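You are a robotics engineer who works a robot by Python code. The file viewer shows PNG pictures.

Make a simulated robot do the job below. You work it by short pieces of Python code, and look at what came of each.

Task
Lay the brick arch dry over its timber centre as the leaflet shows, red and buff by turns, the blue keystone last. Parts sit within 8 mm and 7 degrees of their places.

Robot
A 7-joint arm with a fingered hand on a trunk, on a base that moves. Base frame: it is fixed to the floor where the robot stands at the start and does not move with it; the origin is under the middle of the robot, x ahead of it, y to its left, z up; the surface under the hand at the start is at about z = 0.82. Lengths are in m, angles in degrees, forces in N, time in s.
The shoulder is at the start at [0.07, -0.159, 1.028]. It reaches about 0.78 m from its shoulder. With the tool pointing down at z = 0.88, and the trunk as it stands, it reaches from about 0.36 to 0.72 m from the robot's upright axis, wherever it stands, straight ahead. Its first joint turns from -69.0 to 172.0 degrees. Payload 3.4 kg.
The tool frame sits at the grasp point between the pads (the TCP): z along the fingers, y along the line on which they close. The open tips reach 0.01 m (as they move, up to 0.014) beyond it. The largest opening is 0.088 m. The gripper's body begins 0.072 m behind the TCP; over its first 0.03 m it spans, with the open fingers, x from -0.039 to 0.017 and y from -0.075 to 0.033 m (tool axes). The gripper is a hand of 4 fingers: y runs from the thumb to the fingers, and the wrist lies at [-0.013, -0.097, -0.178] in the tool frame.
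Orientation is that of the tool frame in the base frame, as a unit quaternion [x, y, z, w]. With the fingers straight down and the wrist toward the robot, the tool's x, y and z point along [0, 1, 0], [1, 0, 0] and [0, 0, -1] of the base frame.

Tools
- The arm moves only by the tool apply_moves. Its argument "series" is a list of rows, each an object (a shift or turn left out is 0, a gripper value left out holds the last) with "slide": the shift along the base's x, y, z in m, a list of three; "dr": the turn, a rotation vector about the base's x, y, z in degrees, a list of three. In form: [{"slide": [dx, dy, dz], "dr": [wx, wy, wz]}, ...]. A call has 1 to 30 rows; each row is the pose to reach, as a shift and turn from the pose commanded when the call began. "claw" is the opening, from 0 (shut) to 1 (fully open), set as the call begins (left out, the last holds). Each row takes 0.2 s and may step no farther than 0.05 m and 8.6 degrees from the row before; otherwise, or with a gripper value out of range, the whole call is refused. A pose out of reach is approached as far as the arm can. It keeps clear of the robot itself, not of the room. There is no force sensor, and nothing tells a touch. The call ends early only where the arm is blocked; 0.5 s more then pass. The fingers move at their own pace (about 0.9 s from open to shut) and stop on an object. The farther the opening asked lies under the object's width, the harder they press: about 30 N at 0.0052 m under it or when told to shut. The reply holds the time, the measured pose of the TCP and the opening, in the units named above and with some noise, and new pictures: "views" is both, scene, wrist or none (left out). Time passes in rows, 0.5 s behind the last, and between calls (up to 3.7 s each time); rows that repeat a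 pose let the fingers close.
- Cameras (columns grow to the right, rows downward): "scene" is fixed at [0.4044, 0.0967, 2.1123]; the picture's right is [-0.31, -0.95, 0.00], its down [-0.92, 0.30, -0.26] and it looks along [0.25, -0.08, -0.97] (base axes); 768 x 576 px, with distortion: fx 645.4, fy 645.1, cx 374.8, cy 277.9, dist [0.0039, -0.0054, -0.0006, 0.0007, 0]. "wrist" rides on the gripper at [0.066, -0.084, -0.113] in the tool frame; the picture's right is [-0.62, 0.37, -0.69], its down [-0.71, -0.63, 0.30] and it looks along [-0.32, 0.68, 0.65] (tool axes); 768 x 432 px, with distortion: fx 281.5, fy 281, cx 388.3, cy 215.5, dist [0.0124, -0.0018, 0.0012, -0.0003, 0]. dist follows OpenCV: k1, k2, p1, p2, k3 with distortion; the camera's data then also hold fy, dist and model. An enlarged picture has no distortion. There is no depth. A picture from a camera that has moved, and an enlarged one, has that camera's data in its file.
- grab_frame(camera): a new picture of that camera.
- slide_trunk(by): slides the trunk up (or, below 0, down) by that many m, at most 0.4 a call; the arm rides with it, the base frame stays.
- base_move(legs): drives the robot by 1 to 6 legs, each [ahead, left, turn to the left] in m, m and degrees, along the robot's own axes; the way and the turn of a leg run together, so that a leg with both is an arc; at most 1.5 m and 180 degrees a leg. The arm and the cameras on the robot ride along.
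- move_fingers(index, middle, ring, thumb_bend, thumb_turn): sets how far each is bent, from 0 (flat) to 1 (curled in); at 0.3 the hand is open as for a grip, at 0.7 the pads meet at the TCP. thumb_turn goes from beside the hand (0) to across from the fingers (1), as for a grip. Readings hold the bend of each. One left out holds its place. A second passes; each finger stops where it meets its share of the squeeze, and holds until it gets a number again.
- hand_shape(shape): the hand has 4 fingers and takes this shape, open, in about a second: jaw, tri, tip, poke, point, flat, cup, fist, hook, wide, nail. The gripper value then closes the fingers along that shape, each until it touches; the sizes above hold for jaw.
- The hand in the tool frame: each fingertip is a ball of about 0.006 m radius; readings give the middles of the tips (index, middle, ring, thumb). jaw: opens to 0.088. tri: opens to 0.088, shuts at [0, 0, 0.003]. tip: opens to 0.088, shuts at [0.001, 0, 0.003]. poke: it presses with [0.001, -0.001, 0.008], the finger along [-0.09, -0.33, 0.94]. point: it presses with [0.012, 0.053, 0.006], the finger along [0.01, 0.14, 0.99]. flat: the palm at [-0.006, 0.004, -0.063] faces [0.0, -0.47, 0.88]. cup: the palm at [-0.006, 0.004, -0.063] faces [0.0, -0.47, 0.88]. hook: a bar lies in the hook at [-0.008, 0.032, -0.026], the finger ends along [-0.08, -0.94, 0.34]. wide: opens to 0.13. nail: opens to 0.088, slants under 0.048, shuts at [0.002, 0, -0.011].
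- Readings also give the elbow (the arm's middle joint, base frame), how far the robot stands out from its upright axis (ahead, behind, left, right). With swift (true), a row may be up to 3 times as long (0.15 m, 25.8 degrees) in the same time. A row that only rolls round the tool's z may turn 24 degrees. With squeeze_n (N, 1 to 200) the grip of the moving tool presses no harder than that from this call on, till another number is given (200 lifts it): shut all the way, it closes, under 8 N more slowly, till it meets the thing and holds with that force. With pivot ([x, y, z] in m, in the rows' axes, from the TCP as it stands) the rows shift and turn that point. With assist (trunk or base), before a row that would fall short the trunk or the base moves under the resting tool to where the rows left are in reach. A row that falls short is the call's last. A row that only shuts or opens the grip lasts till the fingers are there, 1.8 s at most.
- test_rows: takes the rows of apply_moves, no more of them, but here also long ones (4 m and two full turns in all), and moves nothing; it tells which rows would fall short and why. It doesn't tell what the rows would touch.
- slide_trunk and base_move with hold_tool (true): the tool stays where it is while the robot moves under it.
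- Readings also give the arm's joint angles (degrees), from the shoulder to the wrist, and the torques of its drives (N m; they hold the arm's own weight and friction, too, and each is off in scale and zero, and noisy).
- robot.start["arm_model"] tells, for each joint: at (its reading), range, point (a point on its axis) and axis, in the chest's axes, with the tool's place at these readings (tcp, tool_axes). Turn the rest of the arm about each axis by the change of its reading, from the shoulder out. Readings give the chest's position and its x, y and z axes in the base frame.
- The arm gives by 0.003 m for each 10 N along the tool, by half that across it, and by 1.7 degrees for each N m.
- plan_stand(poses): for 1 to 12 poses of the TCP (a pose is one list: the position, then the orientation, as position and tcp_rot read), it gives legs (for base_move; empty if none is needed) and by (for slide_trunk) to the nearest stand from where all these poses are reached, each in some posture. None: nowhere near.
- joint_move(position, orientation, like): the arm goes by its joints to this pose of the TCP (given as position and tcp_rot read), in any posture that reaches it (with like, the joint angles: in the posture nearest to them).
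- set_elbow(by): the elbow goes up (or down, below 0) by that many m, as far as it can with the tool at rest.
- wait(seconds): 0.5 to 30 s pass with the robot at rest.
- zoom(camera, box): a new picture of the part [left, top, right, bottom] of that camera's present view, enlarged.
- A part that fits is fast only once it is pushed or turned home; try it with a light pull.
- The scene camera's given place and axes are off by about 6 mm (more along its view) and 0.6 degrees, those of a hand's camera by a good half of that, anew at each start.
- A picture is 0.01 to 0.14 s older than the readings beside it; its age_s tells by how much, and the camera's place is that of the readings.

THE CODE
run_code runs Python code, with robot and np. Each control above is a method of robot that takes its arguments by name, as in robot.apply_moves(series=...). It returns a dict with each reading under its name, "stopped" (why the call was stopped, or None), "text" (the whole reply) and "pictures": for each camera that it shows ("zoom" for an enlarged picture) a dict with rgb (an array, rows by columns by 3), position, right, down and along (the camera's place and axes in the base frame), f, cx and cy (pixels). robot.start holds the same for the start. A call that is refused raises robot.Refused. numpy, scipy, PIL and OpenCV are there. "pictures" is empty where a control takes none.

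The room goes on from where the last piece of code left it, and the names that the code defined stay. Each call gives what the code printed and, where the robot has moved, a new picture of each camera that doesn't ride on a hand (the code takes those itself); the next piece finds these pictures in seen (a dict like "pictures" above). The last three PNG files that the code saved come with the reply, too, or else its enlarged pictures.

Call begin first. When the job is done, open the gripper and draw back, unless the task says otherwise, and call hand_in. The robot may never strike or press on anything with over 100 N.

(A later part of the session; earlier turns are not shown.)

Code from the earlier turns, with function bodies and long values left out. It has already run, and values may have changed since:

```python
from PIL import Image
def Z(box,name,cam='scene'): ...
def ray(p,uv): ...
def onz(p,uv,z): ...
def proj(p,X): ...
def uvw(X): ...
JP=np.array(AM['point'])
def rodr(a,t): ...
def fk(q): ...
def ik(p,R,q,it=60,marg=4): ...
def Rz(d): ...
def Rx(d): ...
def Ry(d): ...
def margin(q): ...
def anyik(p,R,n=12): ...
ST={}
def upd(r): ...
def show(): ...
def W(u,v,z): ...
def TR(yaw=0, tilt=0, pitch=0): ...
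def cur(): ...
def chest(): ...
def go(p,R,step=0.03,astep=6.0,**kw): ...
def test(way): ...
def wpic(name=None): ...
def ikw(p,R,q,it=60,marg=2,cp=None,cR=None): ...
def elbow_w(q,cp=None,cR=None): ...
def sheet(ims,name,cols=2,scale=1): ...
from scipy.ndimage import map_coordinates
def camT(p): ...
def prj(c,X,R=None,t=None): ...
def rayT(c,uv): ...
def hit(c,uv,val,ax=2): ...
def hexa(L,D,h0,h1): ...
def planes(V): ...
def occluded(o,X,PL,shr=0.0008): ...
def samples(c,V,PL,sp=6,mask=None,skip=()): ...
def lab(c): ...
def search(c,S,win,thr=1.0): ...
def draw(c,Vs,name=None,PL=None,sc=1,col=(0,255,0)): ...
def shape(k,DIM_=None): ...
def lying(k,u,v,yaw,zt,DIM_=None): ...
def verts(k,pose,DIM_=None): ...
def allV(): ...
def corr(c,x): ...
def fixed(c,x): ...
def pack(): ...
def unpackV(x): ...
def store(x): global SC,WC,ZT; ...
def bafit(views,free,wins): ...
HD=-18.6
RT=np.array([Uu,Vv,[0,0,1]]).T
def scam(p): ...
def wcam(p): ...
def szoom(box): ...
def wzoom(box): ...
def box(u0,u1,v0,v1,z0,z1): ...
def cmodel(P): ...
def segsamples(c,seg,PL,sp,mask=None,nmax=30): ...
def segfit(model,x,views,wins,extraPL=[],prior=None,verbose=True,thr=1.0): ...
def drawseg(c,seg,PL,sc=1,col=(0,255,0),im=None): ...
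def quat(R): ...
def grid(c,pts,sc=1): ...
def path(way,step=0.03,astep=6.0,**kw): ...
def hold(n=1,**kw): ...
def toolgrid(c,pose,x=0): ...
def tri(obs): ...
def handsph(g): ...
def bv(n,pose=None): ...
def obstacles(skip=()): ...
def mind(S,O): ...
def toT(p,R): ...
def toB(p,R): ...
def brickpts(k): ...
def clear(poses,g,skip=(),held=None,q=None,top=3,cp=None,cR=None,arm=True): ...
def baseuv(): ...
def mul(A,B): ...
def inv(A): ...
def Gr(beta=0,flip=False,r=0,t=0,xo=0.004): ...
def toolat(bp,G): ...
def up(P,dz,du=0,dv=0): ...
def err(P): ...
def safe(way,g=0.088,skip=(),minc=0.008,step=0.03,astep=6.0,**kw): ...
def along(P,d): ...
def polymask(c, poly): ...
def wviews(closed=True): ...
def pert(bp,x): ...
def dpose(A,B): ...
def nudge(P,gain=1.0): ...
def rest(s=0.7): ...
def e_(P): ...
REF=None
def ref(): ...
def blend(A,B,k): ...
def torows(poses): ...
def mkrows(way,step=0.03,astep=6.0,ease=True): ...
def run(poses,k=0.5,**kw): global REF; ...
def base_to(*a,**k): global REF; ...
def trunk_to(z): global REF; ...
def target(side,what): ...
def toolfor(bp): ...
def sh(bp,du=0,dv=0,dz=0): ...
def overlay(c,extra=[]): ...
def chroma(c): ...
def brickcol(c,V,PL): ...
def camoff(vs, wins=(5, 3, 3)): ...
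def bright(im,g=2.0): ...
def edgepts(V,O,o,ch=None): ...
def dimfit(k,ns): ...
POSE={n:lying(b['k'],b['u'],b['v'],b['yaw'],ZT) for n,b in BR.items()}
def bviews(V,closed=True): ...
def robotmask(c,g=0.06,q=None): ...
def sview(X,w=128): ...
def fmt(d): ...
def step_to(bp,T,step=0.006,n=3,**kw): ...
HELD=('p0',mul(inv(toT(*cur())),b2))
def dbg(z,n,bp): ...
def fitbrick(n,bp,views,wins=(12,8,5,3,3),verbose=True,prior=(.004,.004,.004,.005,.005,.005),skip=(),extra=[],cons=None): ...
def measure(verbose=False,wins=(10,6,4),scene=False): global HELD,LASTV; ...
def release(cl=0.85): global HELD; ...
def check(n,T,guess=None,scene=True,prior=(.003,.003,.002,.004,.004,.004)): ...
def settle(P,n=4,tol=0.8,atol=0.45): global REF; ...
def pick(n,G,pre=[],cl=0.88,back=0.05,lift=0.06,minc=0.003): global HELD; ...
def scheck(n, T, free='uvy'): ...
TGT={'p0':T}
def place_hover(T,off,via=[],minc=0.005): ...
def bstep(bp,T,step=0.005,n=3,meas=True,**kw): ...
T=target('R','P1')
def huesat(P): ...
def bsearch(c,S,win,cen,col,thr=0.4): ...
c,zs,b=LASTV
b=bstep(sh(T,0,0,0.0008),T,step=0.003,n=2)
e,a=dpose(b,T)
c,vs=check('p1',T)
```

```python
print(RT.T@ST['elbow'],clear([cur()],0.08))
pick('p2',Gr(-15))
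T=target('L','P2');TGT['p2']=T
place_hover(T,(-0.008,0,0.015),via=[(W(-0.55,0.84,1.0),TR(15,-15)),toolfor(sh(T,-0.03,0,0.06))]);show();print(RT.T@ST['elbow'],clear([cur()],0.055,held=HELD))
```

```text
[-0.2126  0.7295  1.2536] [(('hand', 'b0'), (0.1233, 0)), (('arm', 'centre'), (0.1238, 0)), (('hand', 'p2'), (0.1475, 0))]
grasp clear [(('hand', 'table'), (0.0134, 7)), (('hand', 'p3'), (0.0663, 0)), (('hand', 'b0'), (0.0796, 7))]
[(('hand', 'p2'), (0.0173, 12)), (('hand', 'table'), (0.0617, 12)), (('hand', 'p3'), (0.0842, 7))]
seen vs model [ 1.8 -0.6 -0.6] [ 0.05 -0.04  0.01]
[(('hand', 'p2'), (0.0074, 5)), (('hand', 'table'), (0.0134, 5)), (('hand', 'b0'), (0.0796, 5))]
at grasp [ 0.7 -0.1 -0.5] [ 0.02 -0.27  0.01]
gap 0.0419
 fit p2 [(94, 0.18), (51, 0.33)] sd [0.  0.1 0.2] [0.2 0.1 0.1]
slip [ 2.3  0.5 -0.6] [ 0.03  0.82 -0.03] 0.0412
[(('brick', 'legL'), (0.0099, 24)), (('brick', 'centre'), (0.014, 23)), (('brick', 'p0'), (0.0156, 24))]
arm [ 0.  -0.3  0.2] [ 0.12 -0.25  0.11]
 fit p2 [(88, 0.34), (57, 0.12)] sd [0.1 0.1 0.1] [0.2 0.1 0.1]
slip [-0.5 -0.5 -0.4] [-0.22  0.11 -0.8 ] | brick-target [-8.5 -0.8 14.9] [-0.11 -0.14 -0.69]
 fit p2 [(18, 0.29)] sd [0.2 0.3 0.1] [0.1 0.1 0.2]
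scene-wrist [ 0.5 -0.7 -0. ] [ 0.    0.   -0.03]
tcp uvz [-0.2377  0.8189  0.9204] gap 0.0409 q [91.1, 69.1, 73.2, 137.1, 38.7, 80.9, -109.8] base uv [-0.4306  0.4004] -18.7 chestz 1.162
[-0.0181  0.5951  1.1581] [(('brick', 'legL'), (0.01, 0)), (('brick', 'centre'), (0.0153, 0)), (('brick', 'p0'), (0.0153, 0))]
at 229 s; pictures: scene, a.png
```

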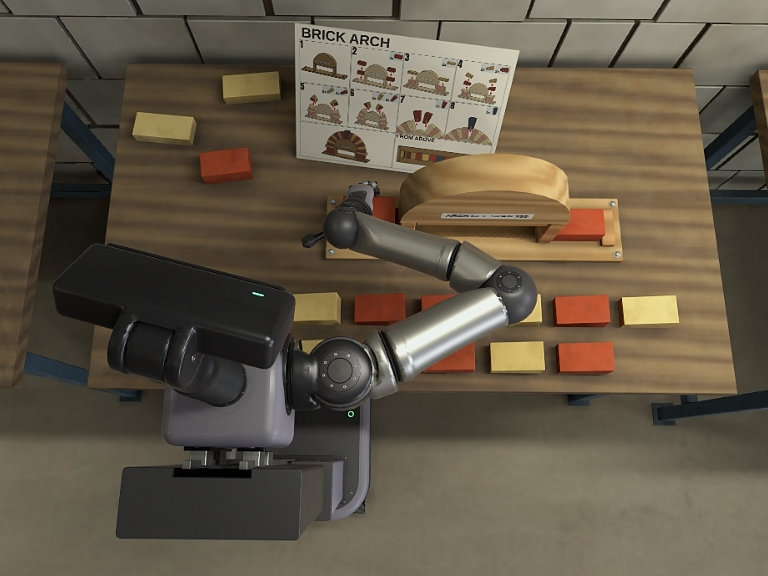

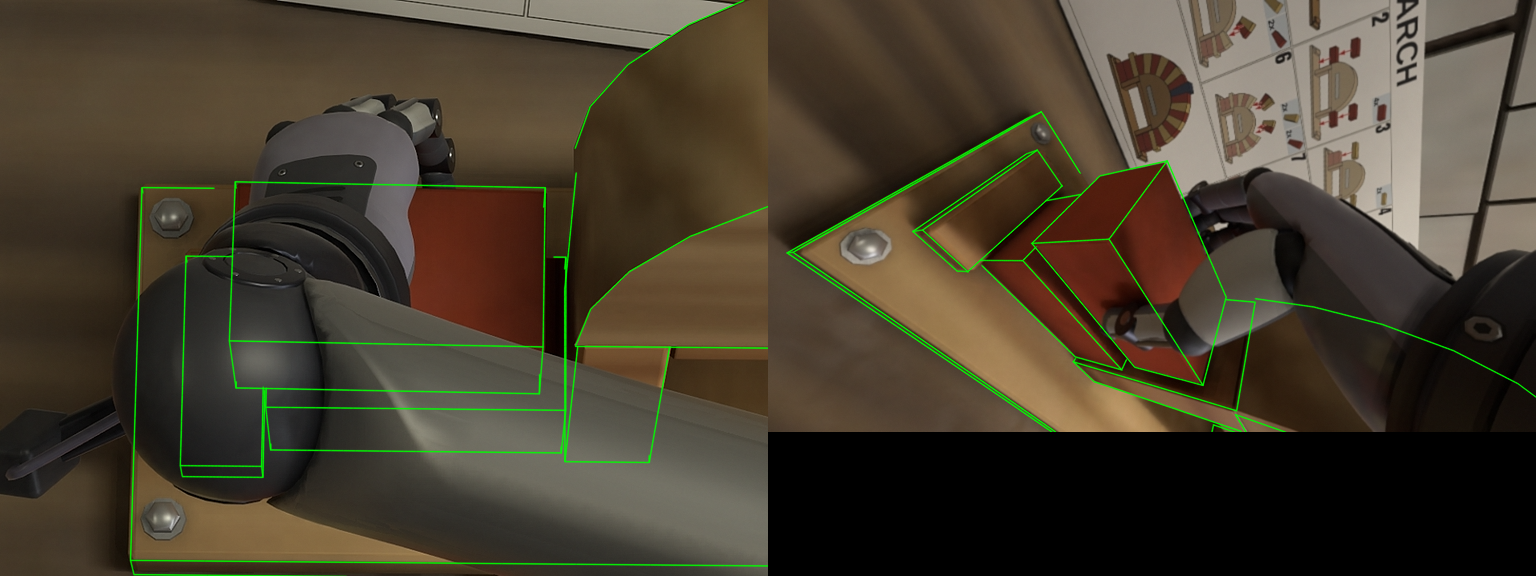

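```python
def setdown(T,mids,fin=(0,0,0.0008),tol=3,back=0.05,cl=0.85):
    n=HELD[0]
    for m in mids:bstep(sh(T,*m),T)
    b=bstep(sh(T,*fin),T,step=0.003,n=2)
    e,a=dpose(b,T)
    assert np.abs(e).max()<tol and np.abs(a).max()<2.5
    release(cl)
    print(safe([along(cur(),back)],g=0.075,minc=0.001,step=0.012))
    c,vs=check(n,T)
    sheet([overlay(vs[-1]),overlay(c)],'a.png')
setdown(T,[(0,-0.0005,0.007)],fin=(0,-0.0005,0.0008))
pick('p3',Gr(8),pre=[up(cur(),0.06,-0.04,-0.01),(W(-0.45,0.85,1.02),TR(5,0))])
sv=scheck('p2',T)
```

```text
arm err [-0.8  1.3 -0.4] [-0.02  0.15  0.15] | slip [-0.5 -0.5 -1.6] [ 0.04  0.47 -0.5 ] | brick-target [-1.3  0.3  5. ] [ 0.02  0.62 -0.35]
arm err [-0.6  0.3 -1.1] [ 0.03  0.04 -0.28] | slip [0.5 0.5 0.9] [-0.47  0.58  1.33] | brick-target [-0.2  0.3  0.6] [-0.44  0.61  1.05]
[(('hand', 'p2'), (0.008, 3)), (('hand', 'p0'), (0.0218, 0)), (('hand', 'centre'), (0.0284, 0))]
 fit p2 [(121, 0.18), (45, 0.44)] sd [0.1 0.1 0.2] [0.2 0.1 0.1]
p2 off target [-1.4 -4.1  3. ] [-1.71 -0.77 -1.24]
grasp clear [(('hand', 'table'), (0.0131, 7)), (('arm', 'centre'), (0.0233, 0)), (('hand', 'leaf'), (0.0548, 0))]
[(('hand', 'p3'), (0.0182, 20)), (('hand', 'p2'), (0.0286, 0)), (('arm', 'centre'), (0.0432, 8))]
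seen vs model [ 1.   0.5 -0.4] [ 0.08 -0.01  0.03]
[(('hand', 'p3'), (0.0074, 5)), (('hand', 'table'), (0.0131, 5)), (('arm', 'centre'), (0.049, 4))]
at grasp [-0.6 -0.7 -1.3] [ 0.03  0.15 -0.23]
gap 0.0425
 fit p3 [(72, 0.33), (62, 0.35)] sd [0.1 0.1 0.1] [0.2 0.2 0.1]
slip [ 0.7 -2.  -2.3] [ 0.32  0.46 -1.33] 0.041
no view
p2 scene: off target [-1.4 -4.1  0. ] [0. 0. 0.]
at 260 s; pictures: scene, a.png
```

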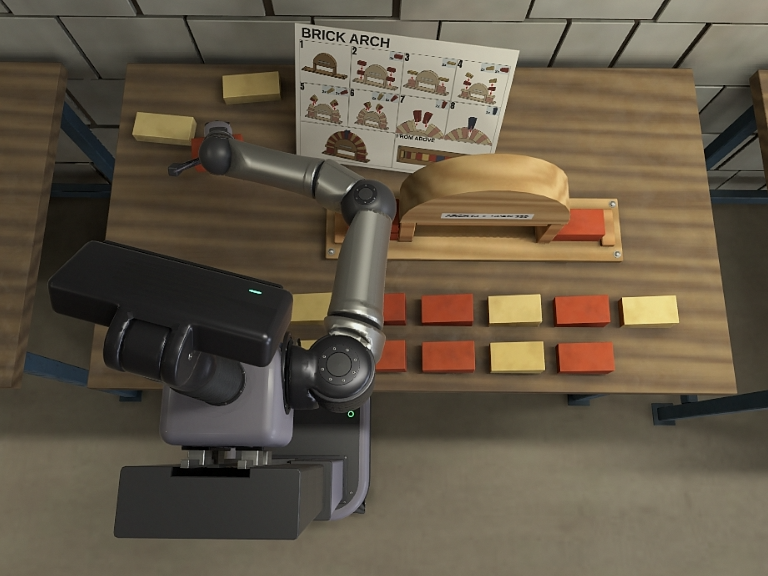

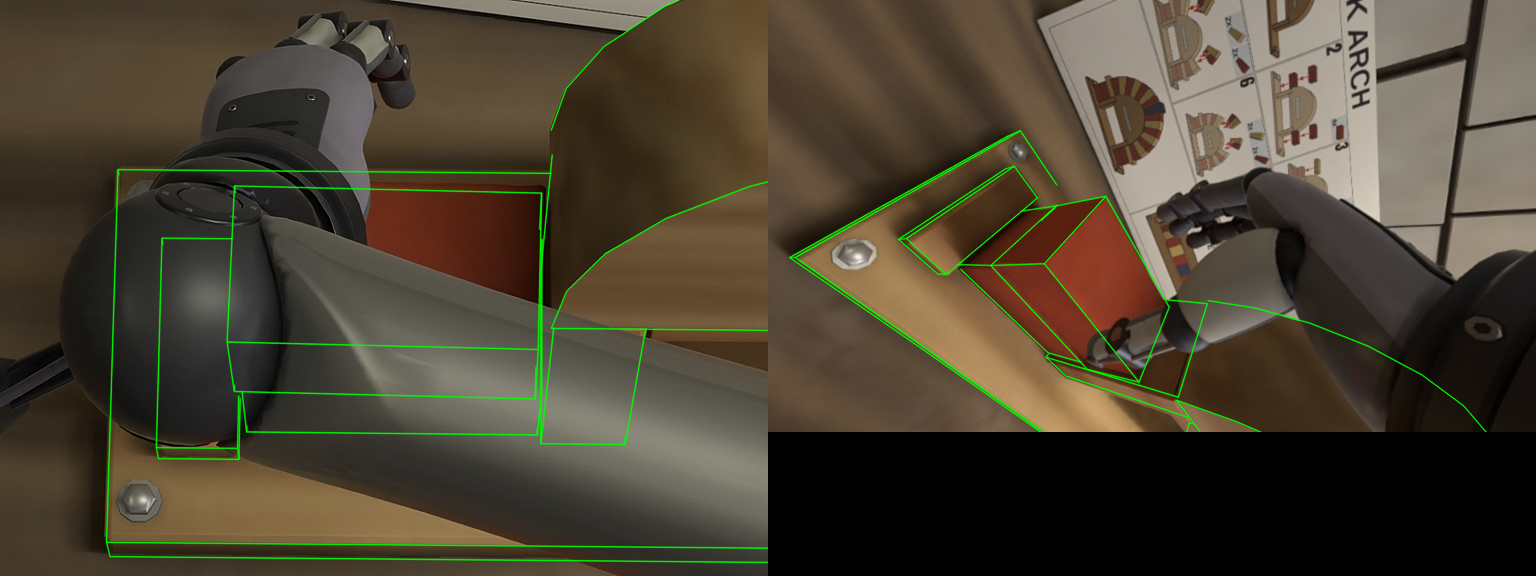

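```python
def now():print('elbow',(RT.T@ST['elbow']).round(3),clear([cur()],0.055 if HELD else 0.075,held=HELD),ST['joint angles'])
now()
POSE['p2']=TGT['p2']
print(safe([up(cur(),0.05),(W(-0.5,0.82,1.0),TR(0,8))],g=0.055));now()
base_to(-0.42,0.27,g=0.055)
print(safe([(W(-0.3,0.69,1.0),TR(0,8))],g=0.055))
base_to(0.03,0.27,g=0.055)
sv=scheck('p2',TGT['p2'])
T=target('R','P2');TGT['p3']=T
place_hover(T,(0.008,0,0.015),via=[toolfor(sh(T,0.03,-0.1,0.08)),toolfor(sh(T,0.025,0,0.06))]);now()
Image.fromarray(overlay(sv)).save('b.png')
```

```text
elbow [-0.232  0.744  1.131] [(('brick', 'i0'), (0.0343, 0)), (('brick', 'table'), (0.0594, 0)), (('arm', 'centre'), (0.0623, 0))] [83.1, 13.6, 82.7, 84.8, 49.8, 60.6, -101.5]
[(('brick', 'i0'), (0.045, 0)), (('arm', 'centre'), (0.0574, 8)), (('hand', 'i0'), (0.0655, 0))]
elbow [-0.169  0.733  1.18 ] [(('arm', 'centre'), (0.0549, 0)), (('hand', 'b0'), (0.1113, 0)), (('brick', 'b1'), (0.1235, 0))] [91.5, 26.6, 89.1, 124.2, 53.4, 87.3, -78.9]
base [-0.423  0.272 -0.1  ]
[(('hand', 'p2'), (0.0618, 8)), (('brick', 'legL'), (0.0732, 8)), (('brick', 'p2'), (0.0732, 8))]
base [ 0.033  0.266 -0.6  ]
 fit p2 [(128, 0.49)] sd [0.1 0.1 0.1] [0.1 0.1 0.2]
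p2 scene: off target [-0.3  0.4 -0. ] [ 0.03  0.   -0.42]
[(('brick', 'legR'), (0.0099, 11)), (('brick', 'centre'), (0.0131, 10)), (('brick', 'p1'), (0.0156, 11))]
arm [0.5 0.4 0.1] [ 0.02 -0.24  0.16]
 fit p3 [(88, 0.13), (33, 0.97)] sd [0.1 0.2 0.2] [0.2 0.2 0.1]
slip [ 0.   0.4 -2.3] [1.34 0.53 0.15] | brick-target [ 8.5  0.8 12.8] [1.35 0.28 0.3 ]
 fit p3 [(14, 0.3)] sd [0.5 0.3 0.1] [0.1 0.1 0.2]
scene-wrist [0.4 0.3 0. ] [-0.    0.    0.01]
elbow [0.419 0.502 1.161] [(('brick', 'legR'), (0.0102, 0)), (('brick', 'p1'), (0.0125, 0)), (('brick', 'centre'), (0.0166, 0))] [88.2, 58.7, 79.3, 104.2, 59.4, 49.5, -121.2]
at 276 s; pictures: scene, a.png, b.png
```

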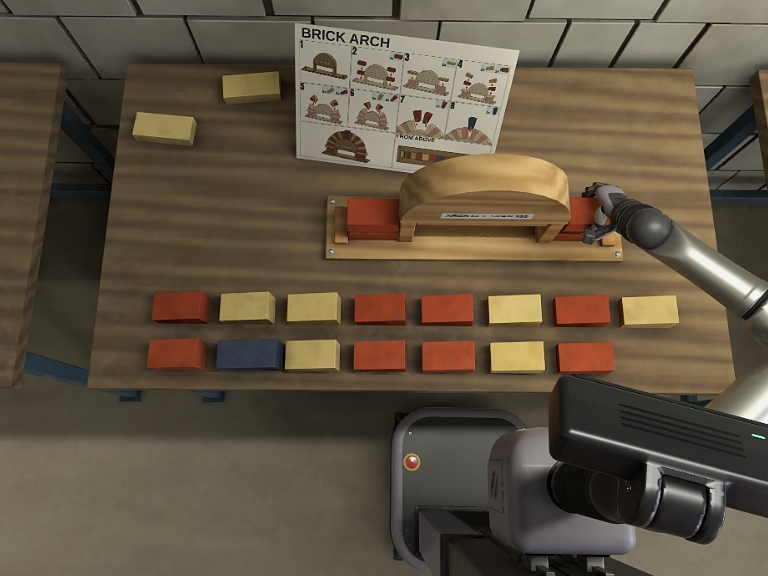

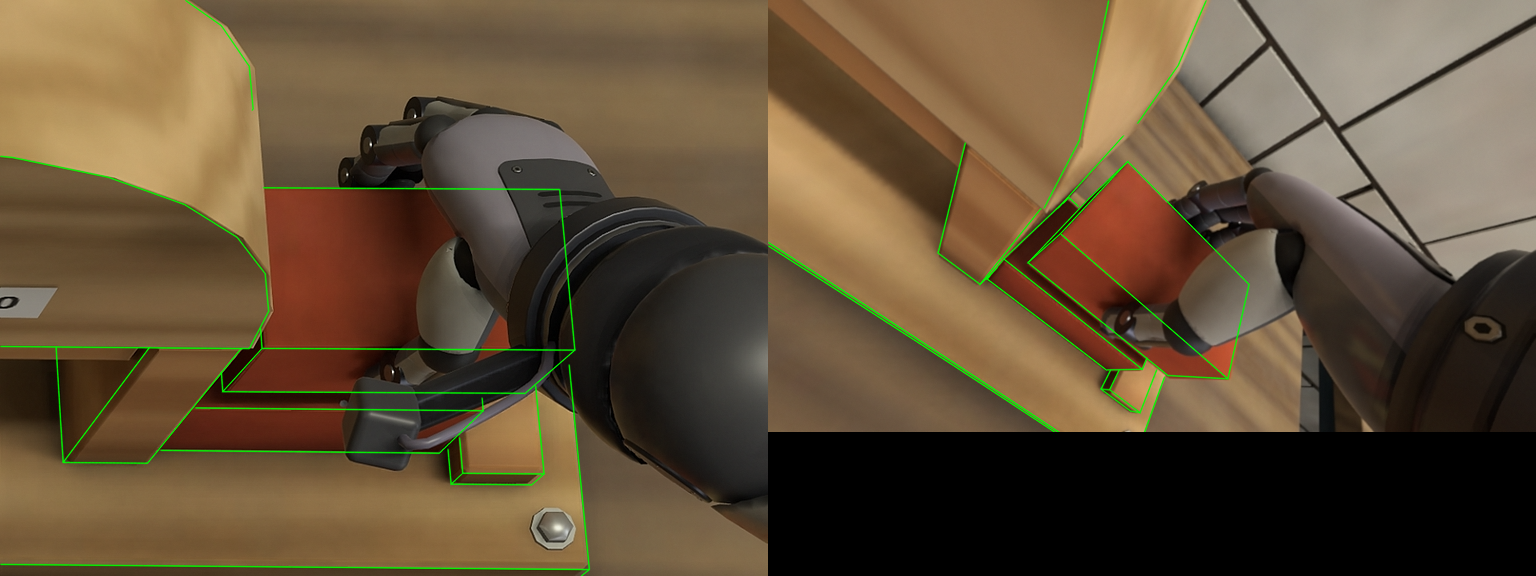

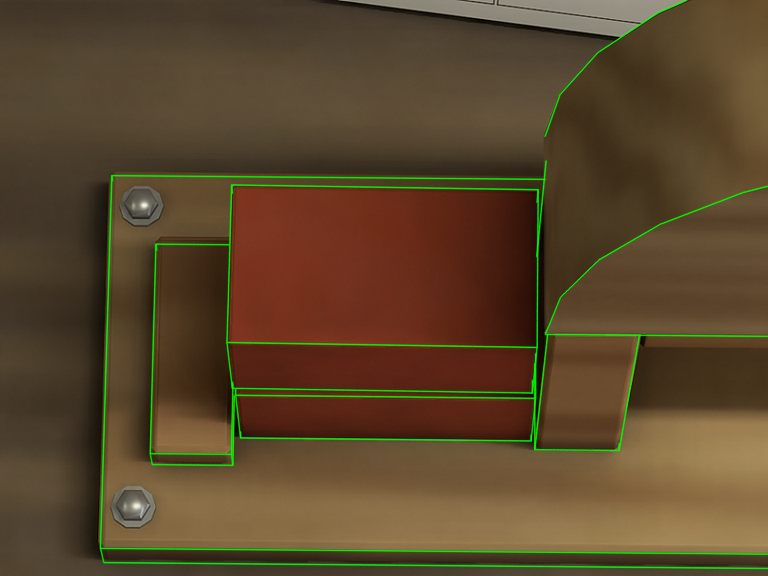

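```python
setdown(T,[(0,0,0.007)]);POSE['p3']=T
print(safe([up(cur(),0.06,0.02,0),(W(0.2,0.69,1.04),TR(0,5)),(W(-0.05,0.68,1.04),TR(0,0))]))
sv=scheck('p3',TGT['p3']);Image.fromarray(overlay(sv)).save('a.png')
def chestat(u,v,h,z):return W(u,v,z),Rz(HD+h)
for n in['i0','i1']:
  for be in(-10,10,25):
    P=toolat(POSE[n],Gr(be,t=0.003))
    for (u,v,h) in[(-0.44,0.47,0),(-0.44,0.45,20),(-0.42,0.42,45),(-0.42,0.40,70)]:
        cp,cR=chestat(u,v,h,1.12);q,ok=ikw(*P,np.array([90,10,70,70,50,60,-100.]),cp=cp,cR=cR,marg=3)
        wr=P[0]+P[1]@[-0.013,-0.097,-0.178];print(n,be,(u,v,h),ok,q.round(0),round(np.linalg.norm(wr-cp-cR@[0.0694,-0.1577,0]),3))
print(np.linalg.norm(JP[3]-JP[1]),np.linalg.norm(JP[5]-JP[3]))
```

```text
arm err [ 1.  -0.3  1.1] [-0.11  0.19  0.33] | slip [-0.9  0.3  0.8] [ 0.21 -0.96 -0.23] | brick-target [ 0.1 -0.   8.9] [ 0.1  -0.78  0.1 ]
arm err [-0.6 -0.6  0.7] [-0.02 -0.13  0.07] | slip [-0.1 -0.2  3.2] [-1.12  2.22  0.03] | brick-target [-0.7 -0.7  4.7] [-1.13  2.09  0.1 ]
Traceback (most recent call last):
  File "code48", line 1, in <module>
    setdown(T,[(0,0,0.007)]);POSE['p3']=T
    ~~~~~~~^^^^^^^^^^^^^^^^^
  File "code46", line 6, in setdown
    assert np.abs(e).max()<tol and np.abs(a).max()<2.5
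           ^^^^^^^^^^^^^^^^^^^^^^^^^^^^^^^^^^^^^^^^^^^
AssertionError
at 283 s; pictures: scene, 457_zoom.png, 461_zoom.png, 462_zoom.png
```

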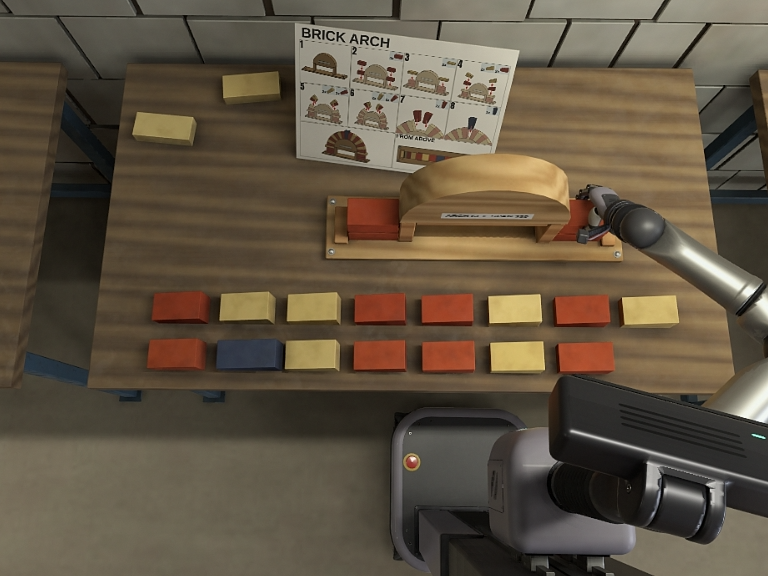

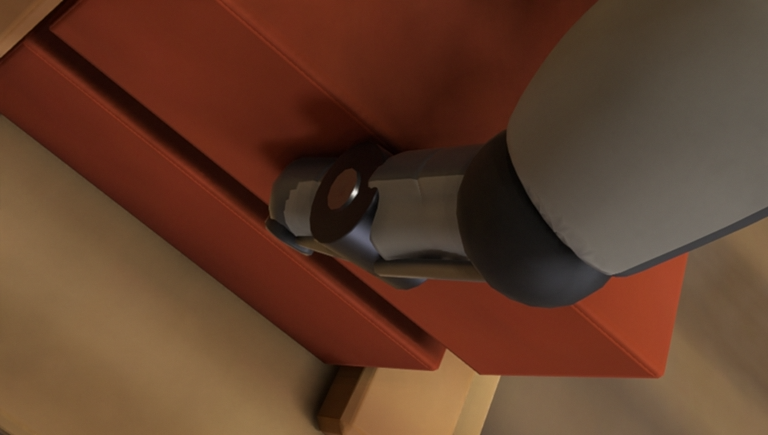

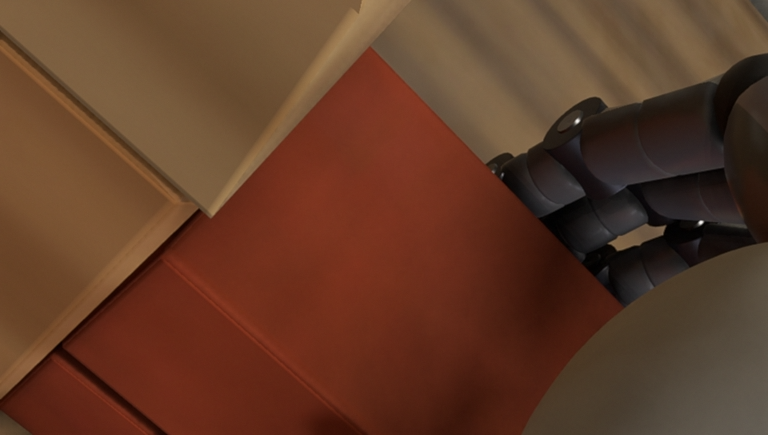

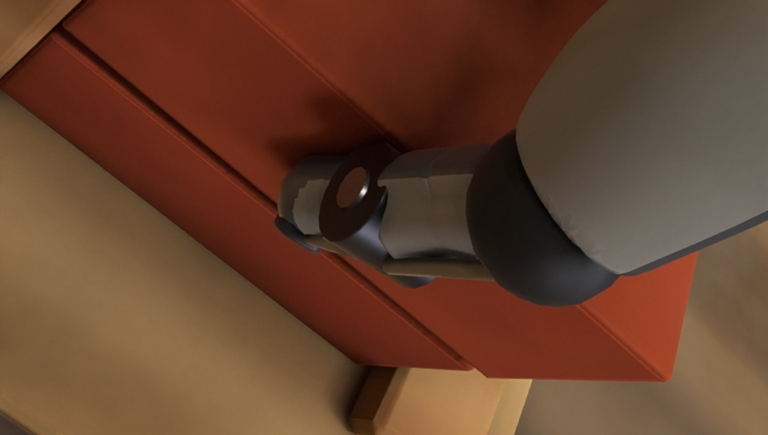

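```python
release();POSE['p3']=T
print(safe([along(cur(),0.05)],g=0.075,minc=0.001,step=0.012))
print(safe([up(cur(),0.06,0.02,0),(W(0.2,0.69,1.04),TR(0,5)),(W(-0.05,0.68,1.04),TR(0,0))]))
sv=scheck('p3',TGT['p3']);Image.fromarray(overlay(sv)).save('a.png')
def chestat(u,v,h,z):return W(u,v,z),Rz(HD+h)
for n in['i0','i1']:
  for be in(-10,10,25):
    P=toolat(POSE[n],Gr(be,t=0.003))
    for (u,v,h) in[(-0.44,0.47,0),(-0.44,0.45,20),(-0.42,0.42,45),(-0.42,0.40,70)]:
        cp,cR=chestat(u,v,h,1.12);q,ok=ikw(*P,np.array([90,10,70,70,50,60,-100.]),cp=cp,cR=cR,marg=3)
        wr=P[0]+P[1]@[-0.013,-0.097,-0.178];print(n,be,(u,v,h),ok,q.round(0),round(np.linalg.norm(wr-cp-cR@[0.0694,-0.1577,0]),3))
print(np.linalg.norm(JP[3]-JP[1]),np.linalg.norm(JP[5]-JP[3]))
```

```text
[(('hand', 'p3'), (0.0083, 2)), (('hand', 'p1'), (0.0218, 0)), (('hand', 'centre'), (0.0288, 4))]
[(('hand', 'centre'), (0.0365, 11)), (('hand', 'p3'), (0.0376, 0)), (('hand', 'legR'), (0.0474, 0))]
 fit p3 [(108, 0.43)] sd [0.1 0.1 0.1] [0.1 0.1 0.2]
p3 scene: off target [-0.7 -1.7 -0. ] [ 0.03 -0.   -0.04]
i0 -10 (-0.44, 0.47, 0) False [  79.  -20.   82.   40.   47.   77. -101.] 0.607
i0 -10 (-0.44, 0.45, 20) True [  84.  -10.   72.   34.   62.   73. -104.] 0.563
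i0 -10 (-0.42, 0.42, 45) True [ 89.  29.  69.  59.  61.  76. -93.] 0.526
i0 -10 (-0.42, 0.4, 70) True [ 97.  69.  60.  76.  59.  75. -90.] 0.485
i0 10 (-0.44, 0.47, 0) False [ 75. -20.  90.  42.  42.  63. -98.] 0.56
i0 10 (-0.44, 0.45, 20) True [ 85.  10.  76.  63.  53.  63. -83.] 0.517
i0 10 (-0.42, 0.42, 45) True [ 89.  44.  71.  77.  53.  63. -77.] 0.482
i0 10 (-0.42, 0.4, 70) True [ 97.  83.  62.  89.  50.  61. -77.] 0.447
i0 25 (-0.44, 0.47, 0) True [ 79. -10.  79.  55.  48.  49. -80.] 0.533
i0 25 (-0.44, 0.45, 20) True [ 83.  19.  78.  74.  44.  53. -69.] 0.49
i0 25 (-0.42, 0.42, 45) True [ 86.  52.  73.  86.  43.  51. -63.] 0.457
i0 25 (-0.42, 0.4, 70) True [ 94.  91.  63.  95.  41.  47. -65.] 0.428
i1 -10 (-0.44, 0.47, 0) True [  83.  -11.   73.   27.   67.   52. -137.] 0.569
i1 -10 (-0.44, 0.45, 20) True [  89.   25.   68.   57.   63.   55. -121.] 0.53
i1 -10 (-0.42, 0.42, 45) True [  95.   59.   60.   68.   62.   53. -117.] 0.505
i1 -10 (-0.42, 0.4, 70) True [ 107.   96.   55.   72.   56.   54. -126.] 0.496
i1 10 (-0.44, 0.47, 0) True [  83.    4.   79.   42.   75.   42. -134.] 0.554
i1 10 (-0.44, 0.45, 20) True [  87.   36.   72.   63.   70.   40. -120.] 0.517
i1 10 (-0.42, 0.42, 45) True [  94.   68.   62.   72.   71.   37. -118.] 0.496
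i1 10 (-0.42, 0.4, 70) True [  99.  104.   63.   72.   74.   37. -132.] 0.496
i1 25 (-0.44, 0.47, 0) True [  79.   10.   84.   45.   87.   33. -141.] 0.55
i1 25 (-0.44, 0.45, 20) True [  85.   41.   73.   64.   85.   27. -127.] 0.515
i1 25 (-0.42, 0.42, 45) True [  93.   73.   61.   71.   89.   23. -128.] 0.498
i1 25 (-0.42, 0.4, 70) True [  82.  105.   69.   68.  112.   21. -154.] 0.505
0.28118225406308983 0.29359313684076477
at 291 s; pictures: scene, a.png
```

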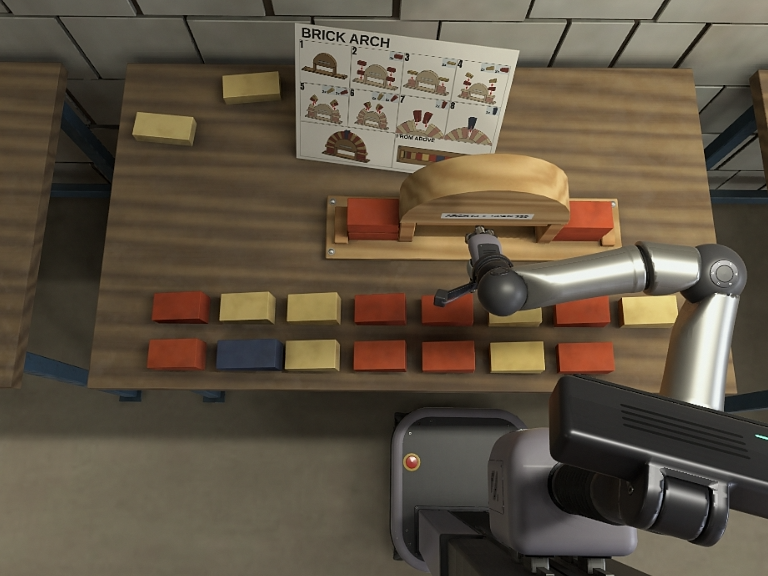

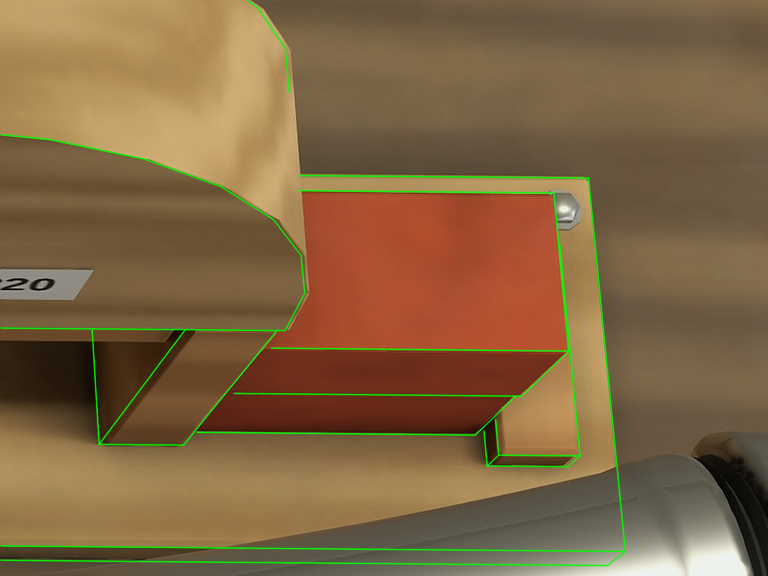

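```python
def elbow_by(d):
    global REF
    r=upd(robot.set_elbow(by=d));REF=None
trunk_to(1.19);elbow_by(0.07);now()
base_to(-0.39,0.27);base_to(-0.39,0.33,25);show()
base_to(-0.395,0.435,25);show();now()
print(ST['stands out'])
for n,be in[('i0',10),('i1',0)]:
    P=toolat(POSE[n],Gr(be));print(n,test([up(P,0.1),P])['text'].split('\n')[0]);print(clear(mkrows([up(P,0.1),P]),0.079,top=5))
```

```text
elbow [0.247 0.585 1.315] [(('hand', 'centre'), (0.0475, 0)), (('hand', 'legL'), (0.086, 0)), (('hand', 'p2'), (0.1163, 0))] [117.9, 15.1, 74.9, 118.3, 74.0, 78.5, -74.2]
base [-0.396  0.269 -0.4  ]
base [-0.391  0.33  24.8  ]
tcp uvz [-0.6456  0.6637  1.0523] gap 0.0734 q [117.9, 15.1, 74.9, 118.3, 74.0, 78.5, -74.2] base uv [-0.3913  0.3299] 6.2 chestz 1.1892
base [-0.392  0.432 24.7  ]
tcp uvz [-0.6469  0.7658  1.0523] gap 0.0734 q [117.9, 15.1, 74.9, 118.3, 74.0, 78.5, -74.2] base uv [-0.392   0.4321] 6.1 chestz 1.1898
elbow [-0.337  0.806  1.312] [(('arm', 'centre'), (0.1544, 0)), (('arm', 'legL'), (0.1742, 0)), (('hand', 'b0'), (0.1786, 0))] [117.9, 15.1, 74.9, 118.3, 74.0, 78.5, -74.2]
[0.475, 0.255, 0.258, 0.27]
i0 every row is in reach
[(('hand', 'table'), (0.0052, 18)), (('hand', 'i0'), (0.0099, 18)), (('hand', 'i1'), (0.0815, 18)), (('arm', 'i0'), (0.1216, 18)), (('arm', 'i1'), (0.1216, 18))]
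i1 every row is in reach
[(('hand', 'table'), (0.0085, 23)), (('hand', 'i1'), (0.01, 23)), (('hand', 'wall'), (0.0269, 23)), (('arm', 'leaf'), (0.0294, 23)), (('hand', 'leaf'), (0.0568, 23))]
at 300 s; pictures: scene
```

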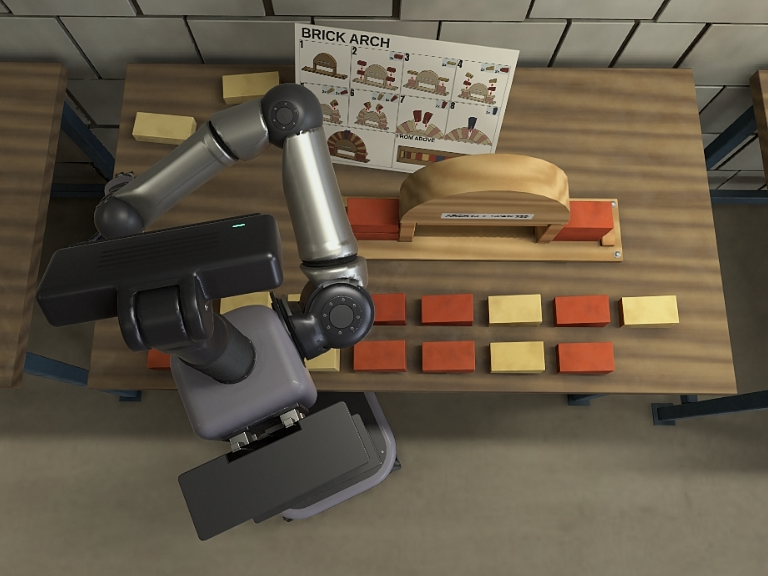

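```python
pick('i1',Gr(-8,t=0.001),back=0.05);now()
sheet([overlay(LASTV[0],[bv('i1',LASTV[2])]),dbg(LASTV[1][0],'i1',LASTV[2])],'a.png')
```

```text
grasp clear [(('hand', 'table'), (0.0082, 7)), (('hand', 'wall'), (0.0274, 7)), (('arm', 'leaf'), (0.0543, 7))]
[(('hand', 'wall'), (0.0259, 20)), (('hand', 'i1'), (0.0278, 20)), (('hand', 'table'), (0.0578, 20))]
seen vs model [ 0.9 -1.  -0.7] [ 0.03 -0.01  0.12]
[(('hand', 'table'), (0.0082, 5)), (('hand', 'i1'), (0.01, 5)), (('hand', 'wall'), (0.0274, 5))]
at grasp [ 0.7 -0.4  0.3] [-0.03  0.08  0.  ]
gap 0.0422
 fit i1 [(90, 0.41), (57, 0.42)] sd [0.1 0.1 0.2] [0.3 0.2 0.1]
slip [ 2.8 -2.6 -1.1] [ 1.41 -0.4  -0.01] 0.0415
elbow [-0.328  0.839  1.176] [(('hand', 'wall'), (0.0322, 0)), (('brick', 'wall'), (0.0527, 0)), (('brick', 'leaf'), (0.0572, 0))] [90.1, 19.8, 57.5, 45.2, 75.3, 48.4, -121.5]
at 319 s; pictures: scene, a.png
```

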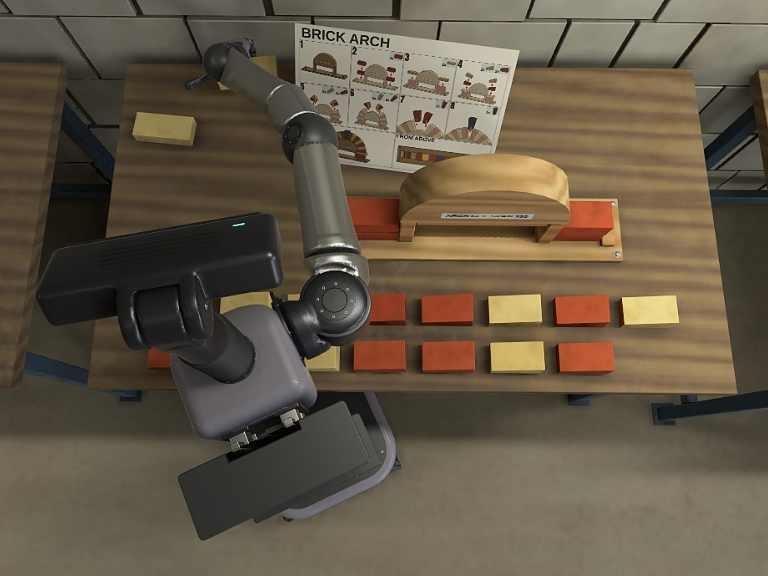

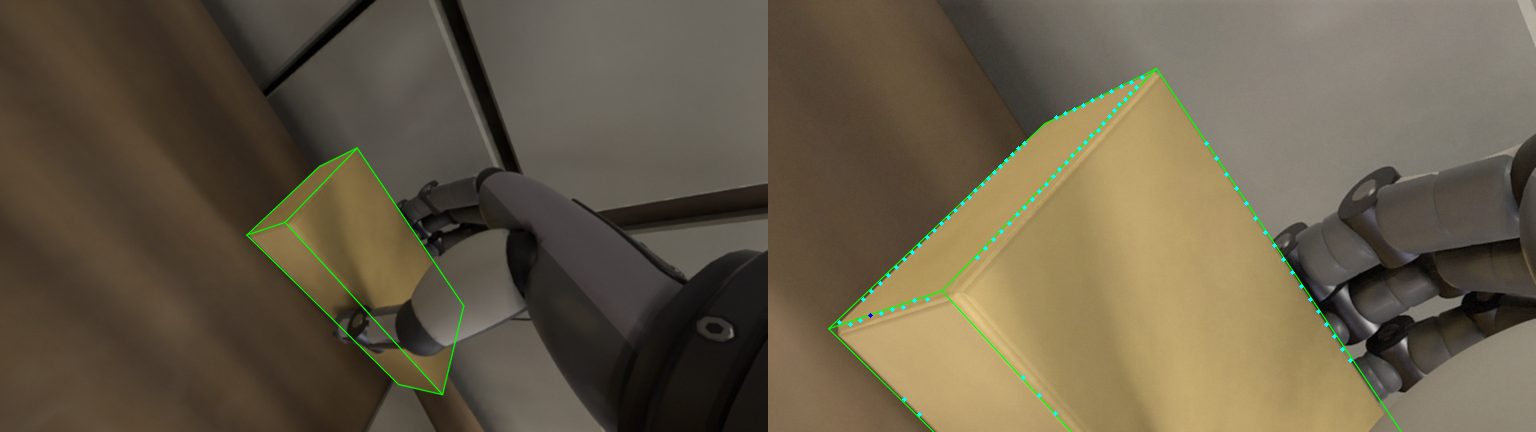

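```python
print(safe([up(cur(),0.03,-0.03,-0.05),(W(-0.56,0.88,1.02),TR(10,-8))],g=0.055));now()
base_to(-0.39,0.30,25,g=0.055);base_to(-0.36,0.27,0,g=0.055);show()
T=target('L','I');TGT['i1']=T
place_hover(T,(-0.008,0,0.015),via=[toolfor(sh(T,-0.04,-0.02,0.06))]);now()
```

```text
[(('hand', 'wall'), (0.0475, 0)), (('brick', 'i0'), (0.0483, 1)), (('brick', 'leaf'), (0.0645, 0))]
elbow [-0.281  0.819  1.296] [(('brick', 'leaf'), (0.1447, 0)), (('arm', 'centre'), (0.1459, 0)), (('brick', 'i0'), (0.152, 0))] [117.5, 27.6, 63.1, 114.6, 72.3, 80.8, -79.8]
base [-0.388  0.297 24.9  ]
base [-0.36   0.267 -0.8  ]
tcp uvz [-0.315   0.7431  1.0217] gap 0.0402 q [117.4, 27.5, 63.2, 114.5, 72.3, 80.7, -79.9] base uv [-0.3601  0.2672] -19.4 chestz 1.1919
[(('brick', 'centre'), (0.0088, 6)), (('brick', 'legL'), (0.0106, 6)), (('brick', 'p2'), (0.0153, 6))]
arm [0.  0.1 0.4] [-0.01  0.17  0.3 ]
 fit i1 [(89, 0.38), (54, 0.49)] sd [0.1 0.1 0.1] [0.2 0.1 0.1]
slip [-1.2 -0.2 -1.2] [ 0.41  2.1  -1.17] | brick-target [-9.1  0.  14.2] [ 0.41  2.26 -0.87]
no view
scene-wrist [0. 0. 0.] [0. 0. 0.]
elbow [-0.047  0.562  1.261] [(('brick', 'centre'), (0.0098, 0)), (('brick', 'legL'), (0.0109, 0)), (('brick', 'p2'), (0.0119, 0))] [110.3, 36.8, 55.2, 103.0, 61.3, 57.0, -104.8]
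at 330 s; pictures: scene, a.png
```

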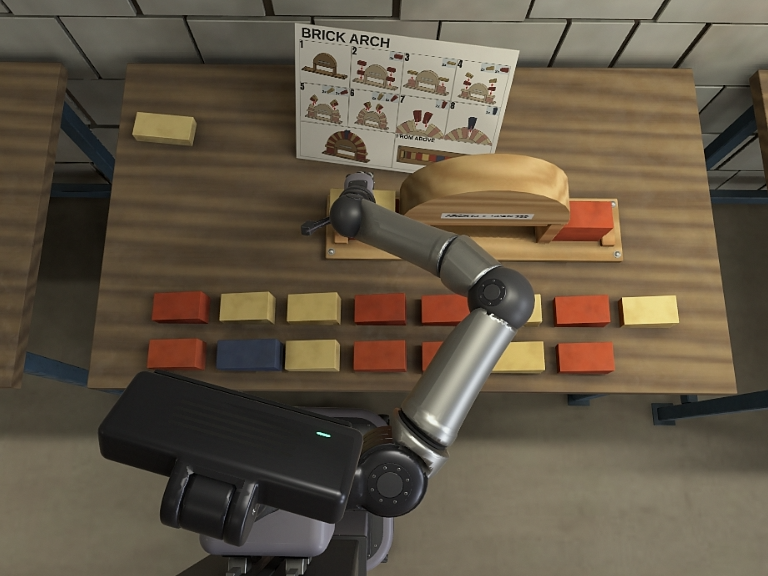

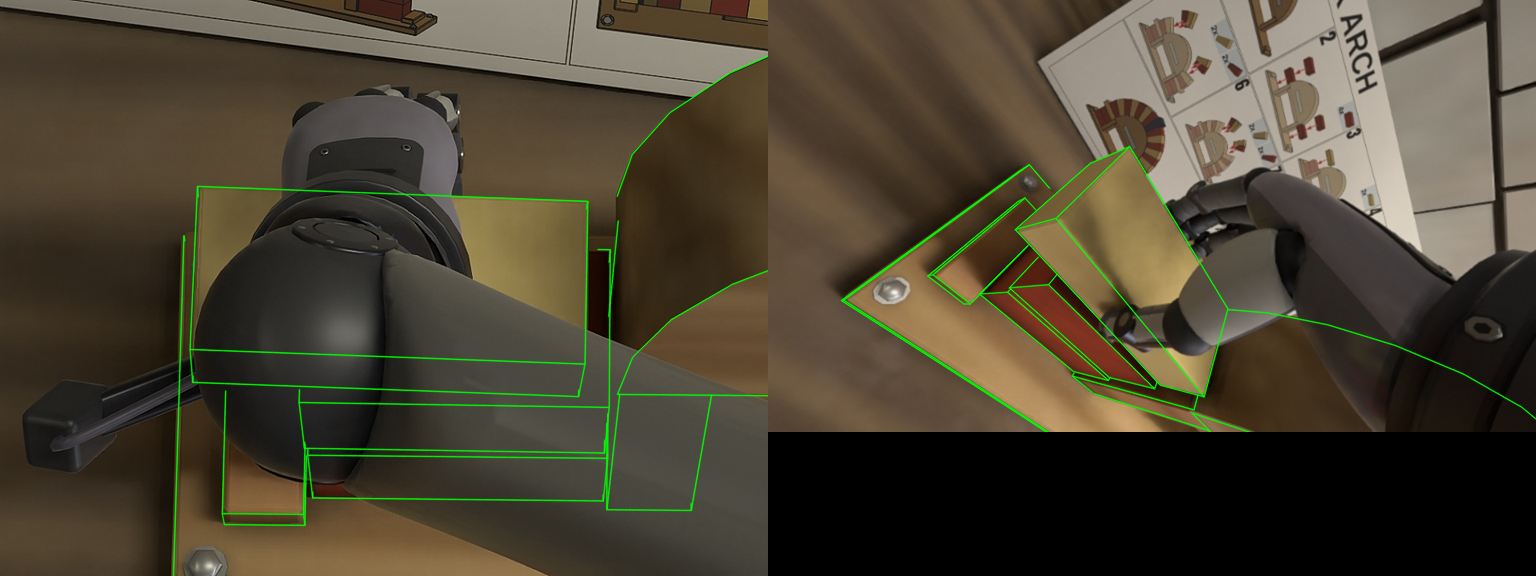

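```python
setdown(T,[(-0.001,0,0.007)],tol=3.5);POSE['i1']=T
print(safe([up(cur(),0.05,-0.04,-0.02),(W(-0.42,0.70,1.05),TR(0,0))]))
sv=scheck('i1',T);Image.fromarray(overlay(sv)).save('b.png')
```

```text
arm err [ 0.3  0.7 -0.3] [0.16 0.28 0.36] | slip [-1.5  0.3  0.1] [ 0.83 -0.76  0.32] | brick-target [-2.2  1.1  6.7] [ 0.99 -0.49  0.68]
arm err [-1.3  0.1  0.1] [-0.1  -0.12  0.02] | slip [ 1.3 -0.5 -0.3] [-0.74 -0.43 -0.37] | brick-target [ 0.  -0.4  0.7] [-0.84 -0.55 -0.35]
[(('hand', 'i1'), (0.0064, 1)), (('hand', 'p2'), (0.0151, 0)), (('hand', 'centre'), (0.0387, 0))]
 fit i1 [(103, 0.14), (48, 0.14)] sd [0.1 0.1 0.2] [0.3 0.2 0.1]
i1 off target [ 1.3 -0.9 -0.6] [1.8  0.16 0.05]
[(('hand', 'i1'), (0.0437, 0)), (('hand', 'legL'), (0.0584, 0)), (('hand', 'centre'), (0.0643, 0))]
 fit i1 [(128, 0.37)] sd [0.1 0.1 0.1] [0.1 0.1 0.1]
i1 scene: off target [ 1.5 -1.1 -0. ] [ 0.01 -0.   -0.09]
at 343 s; pictures: scene, a.png, b.png
```

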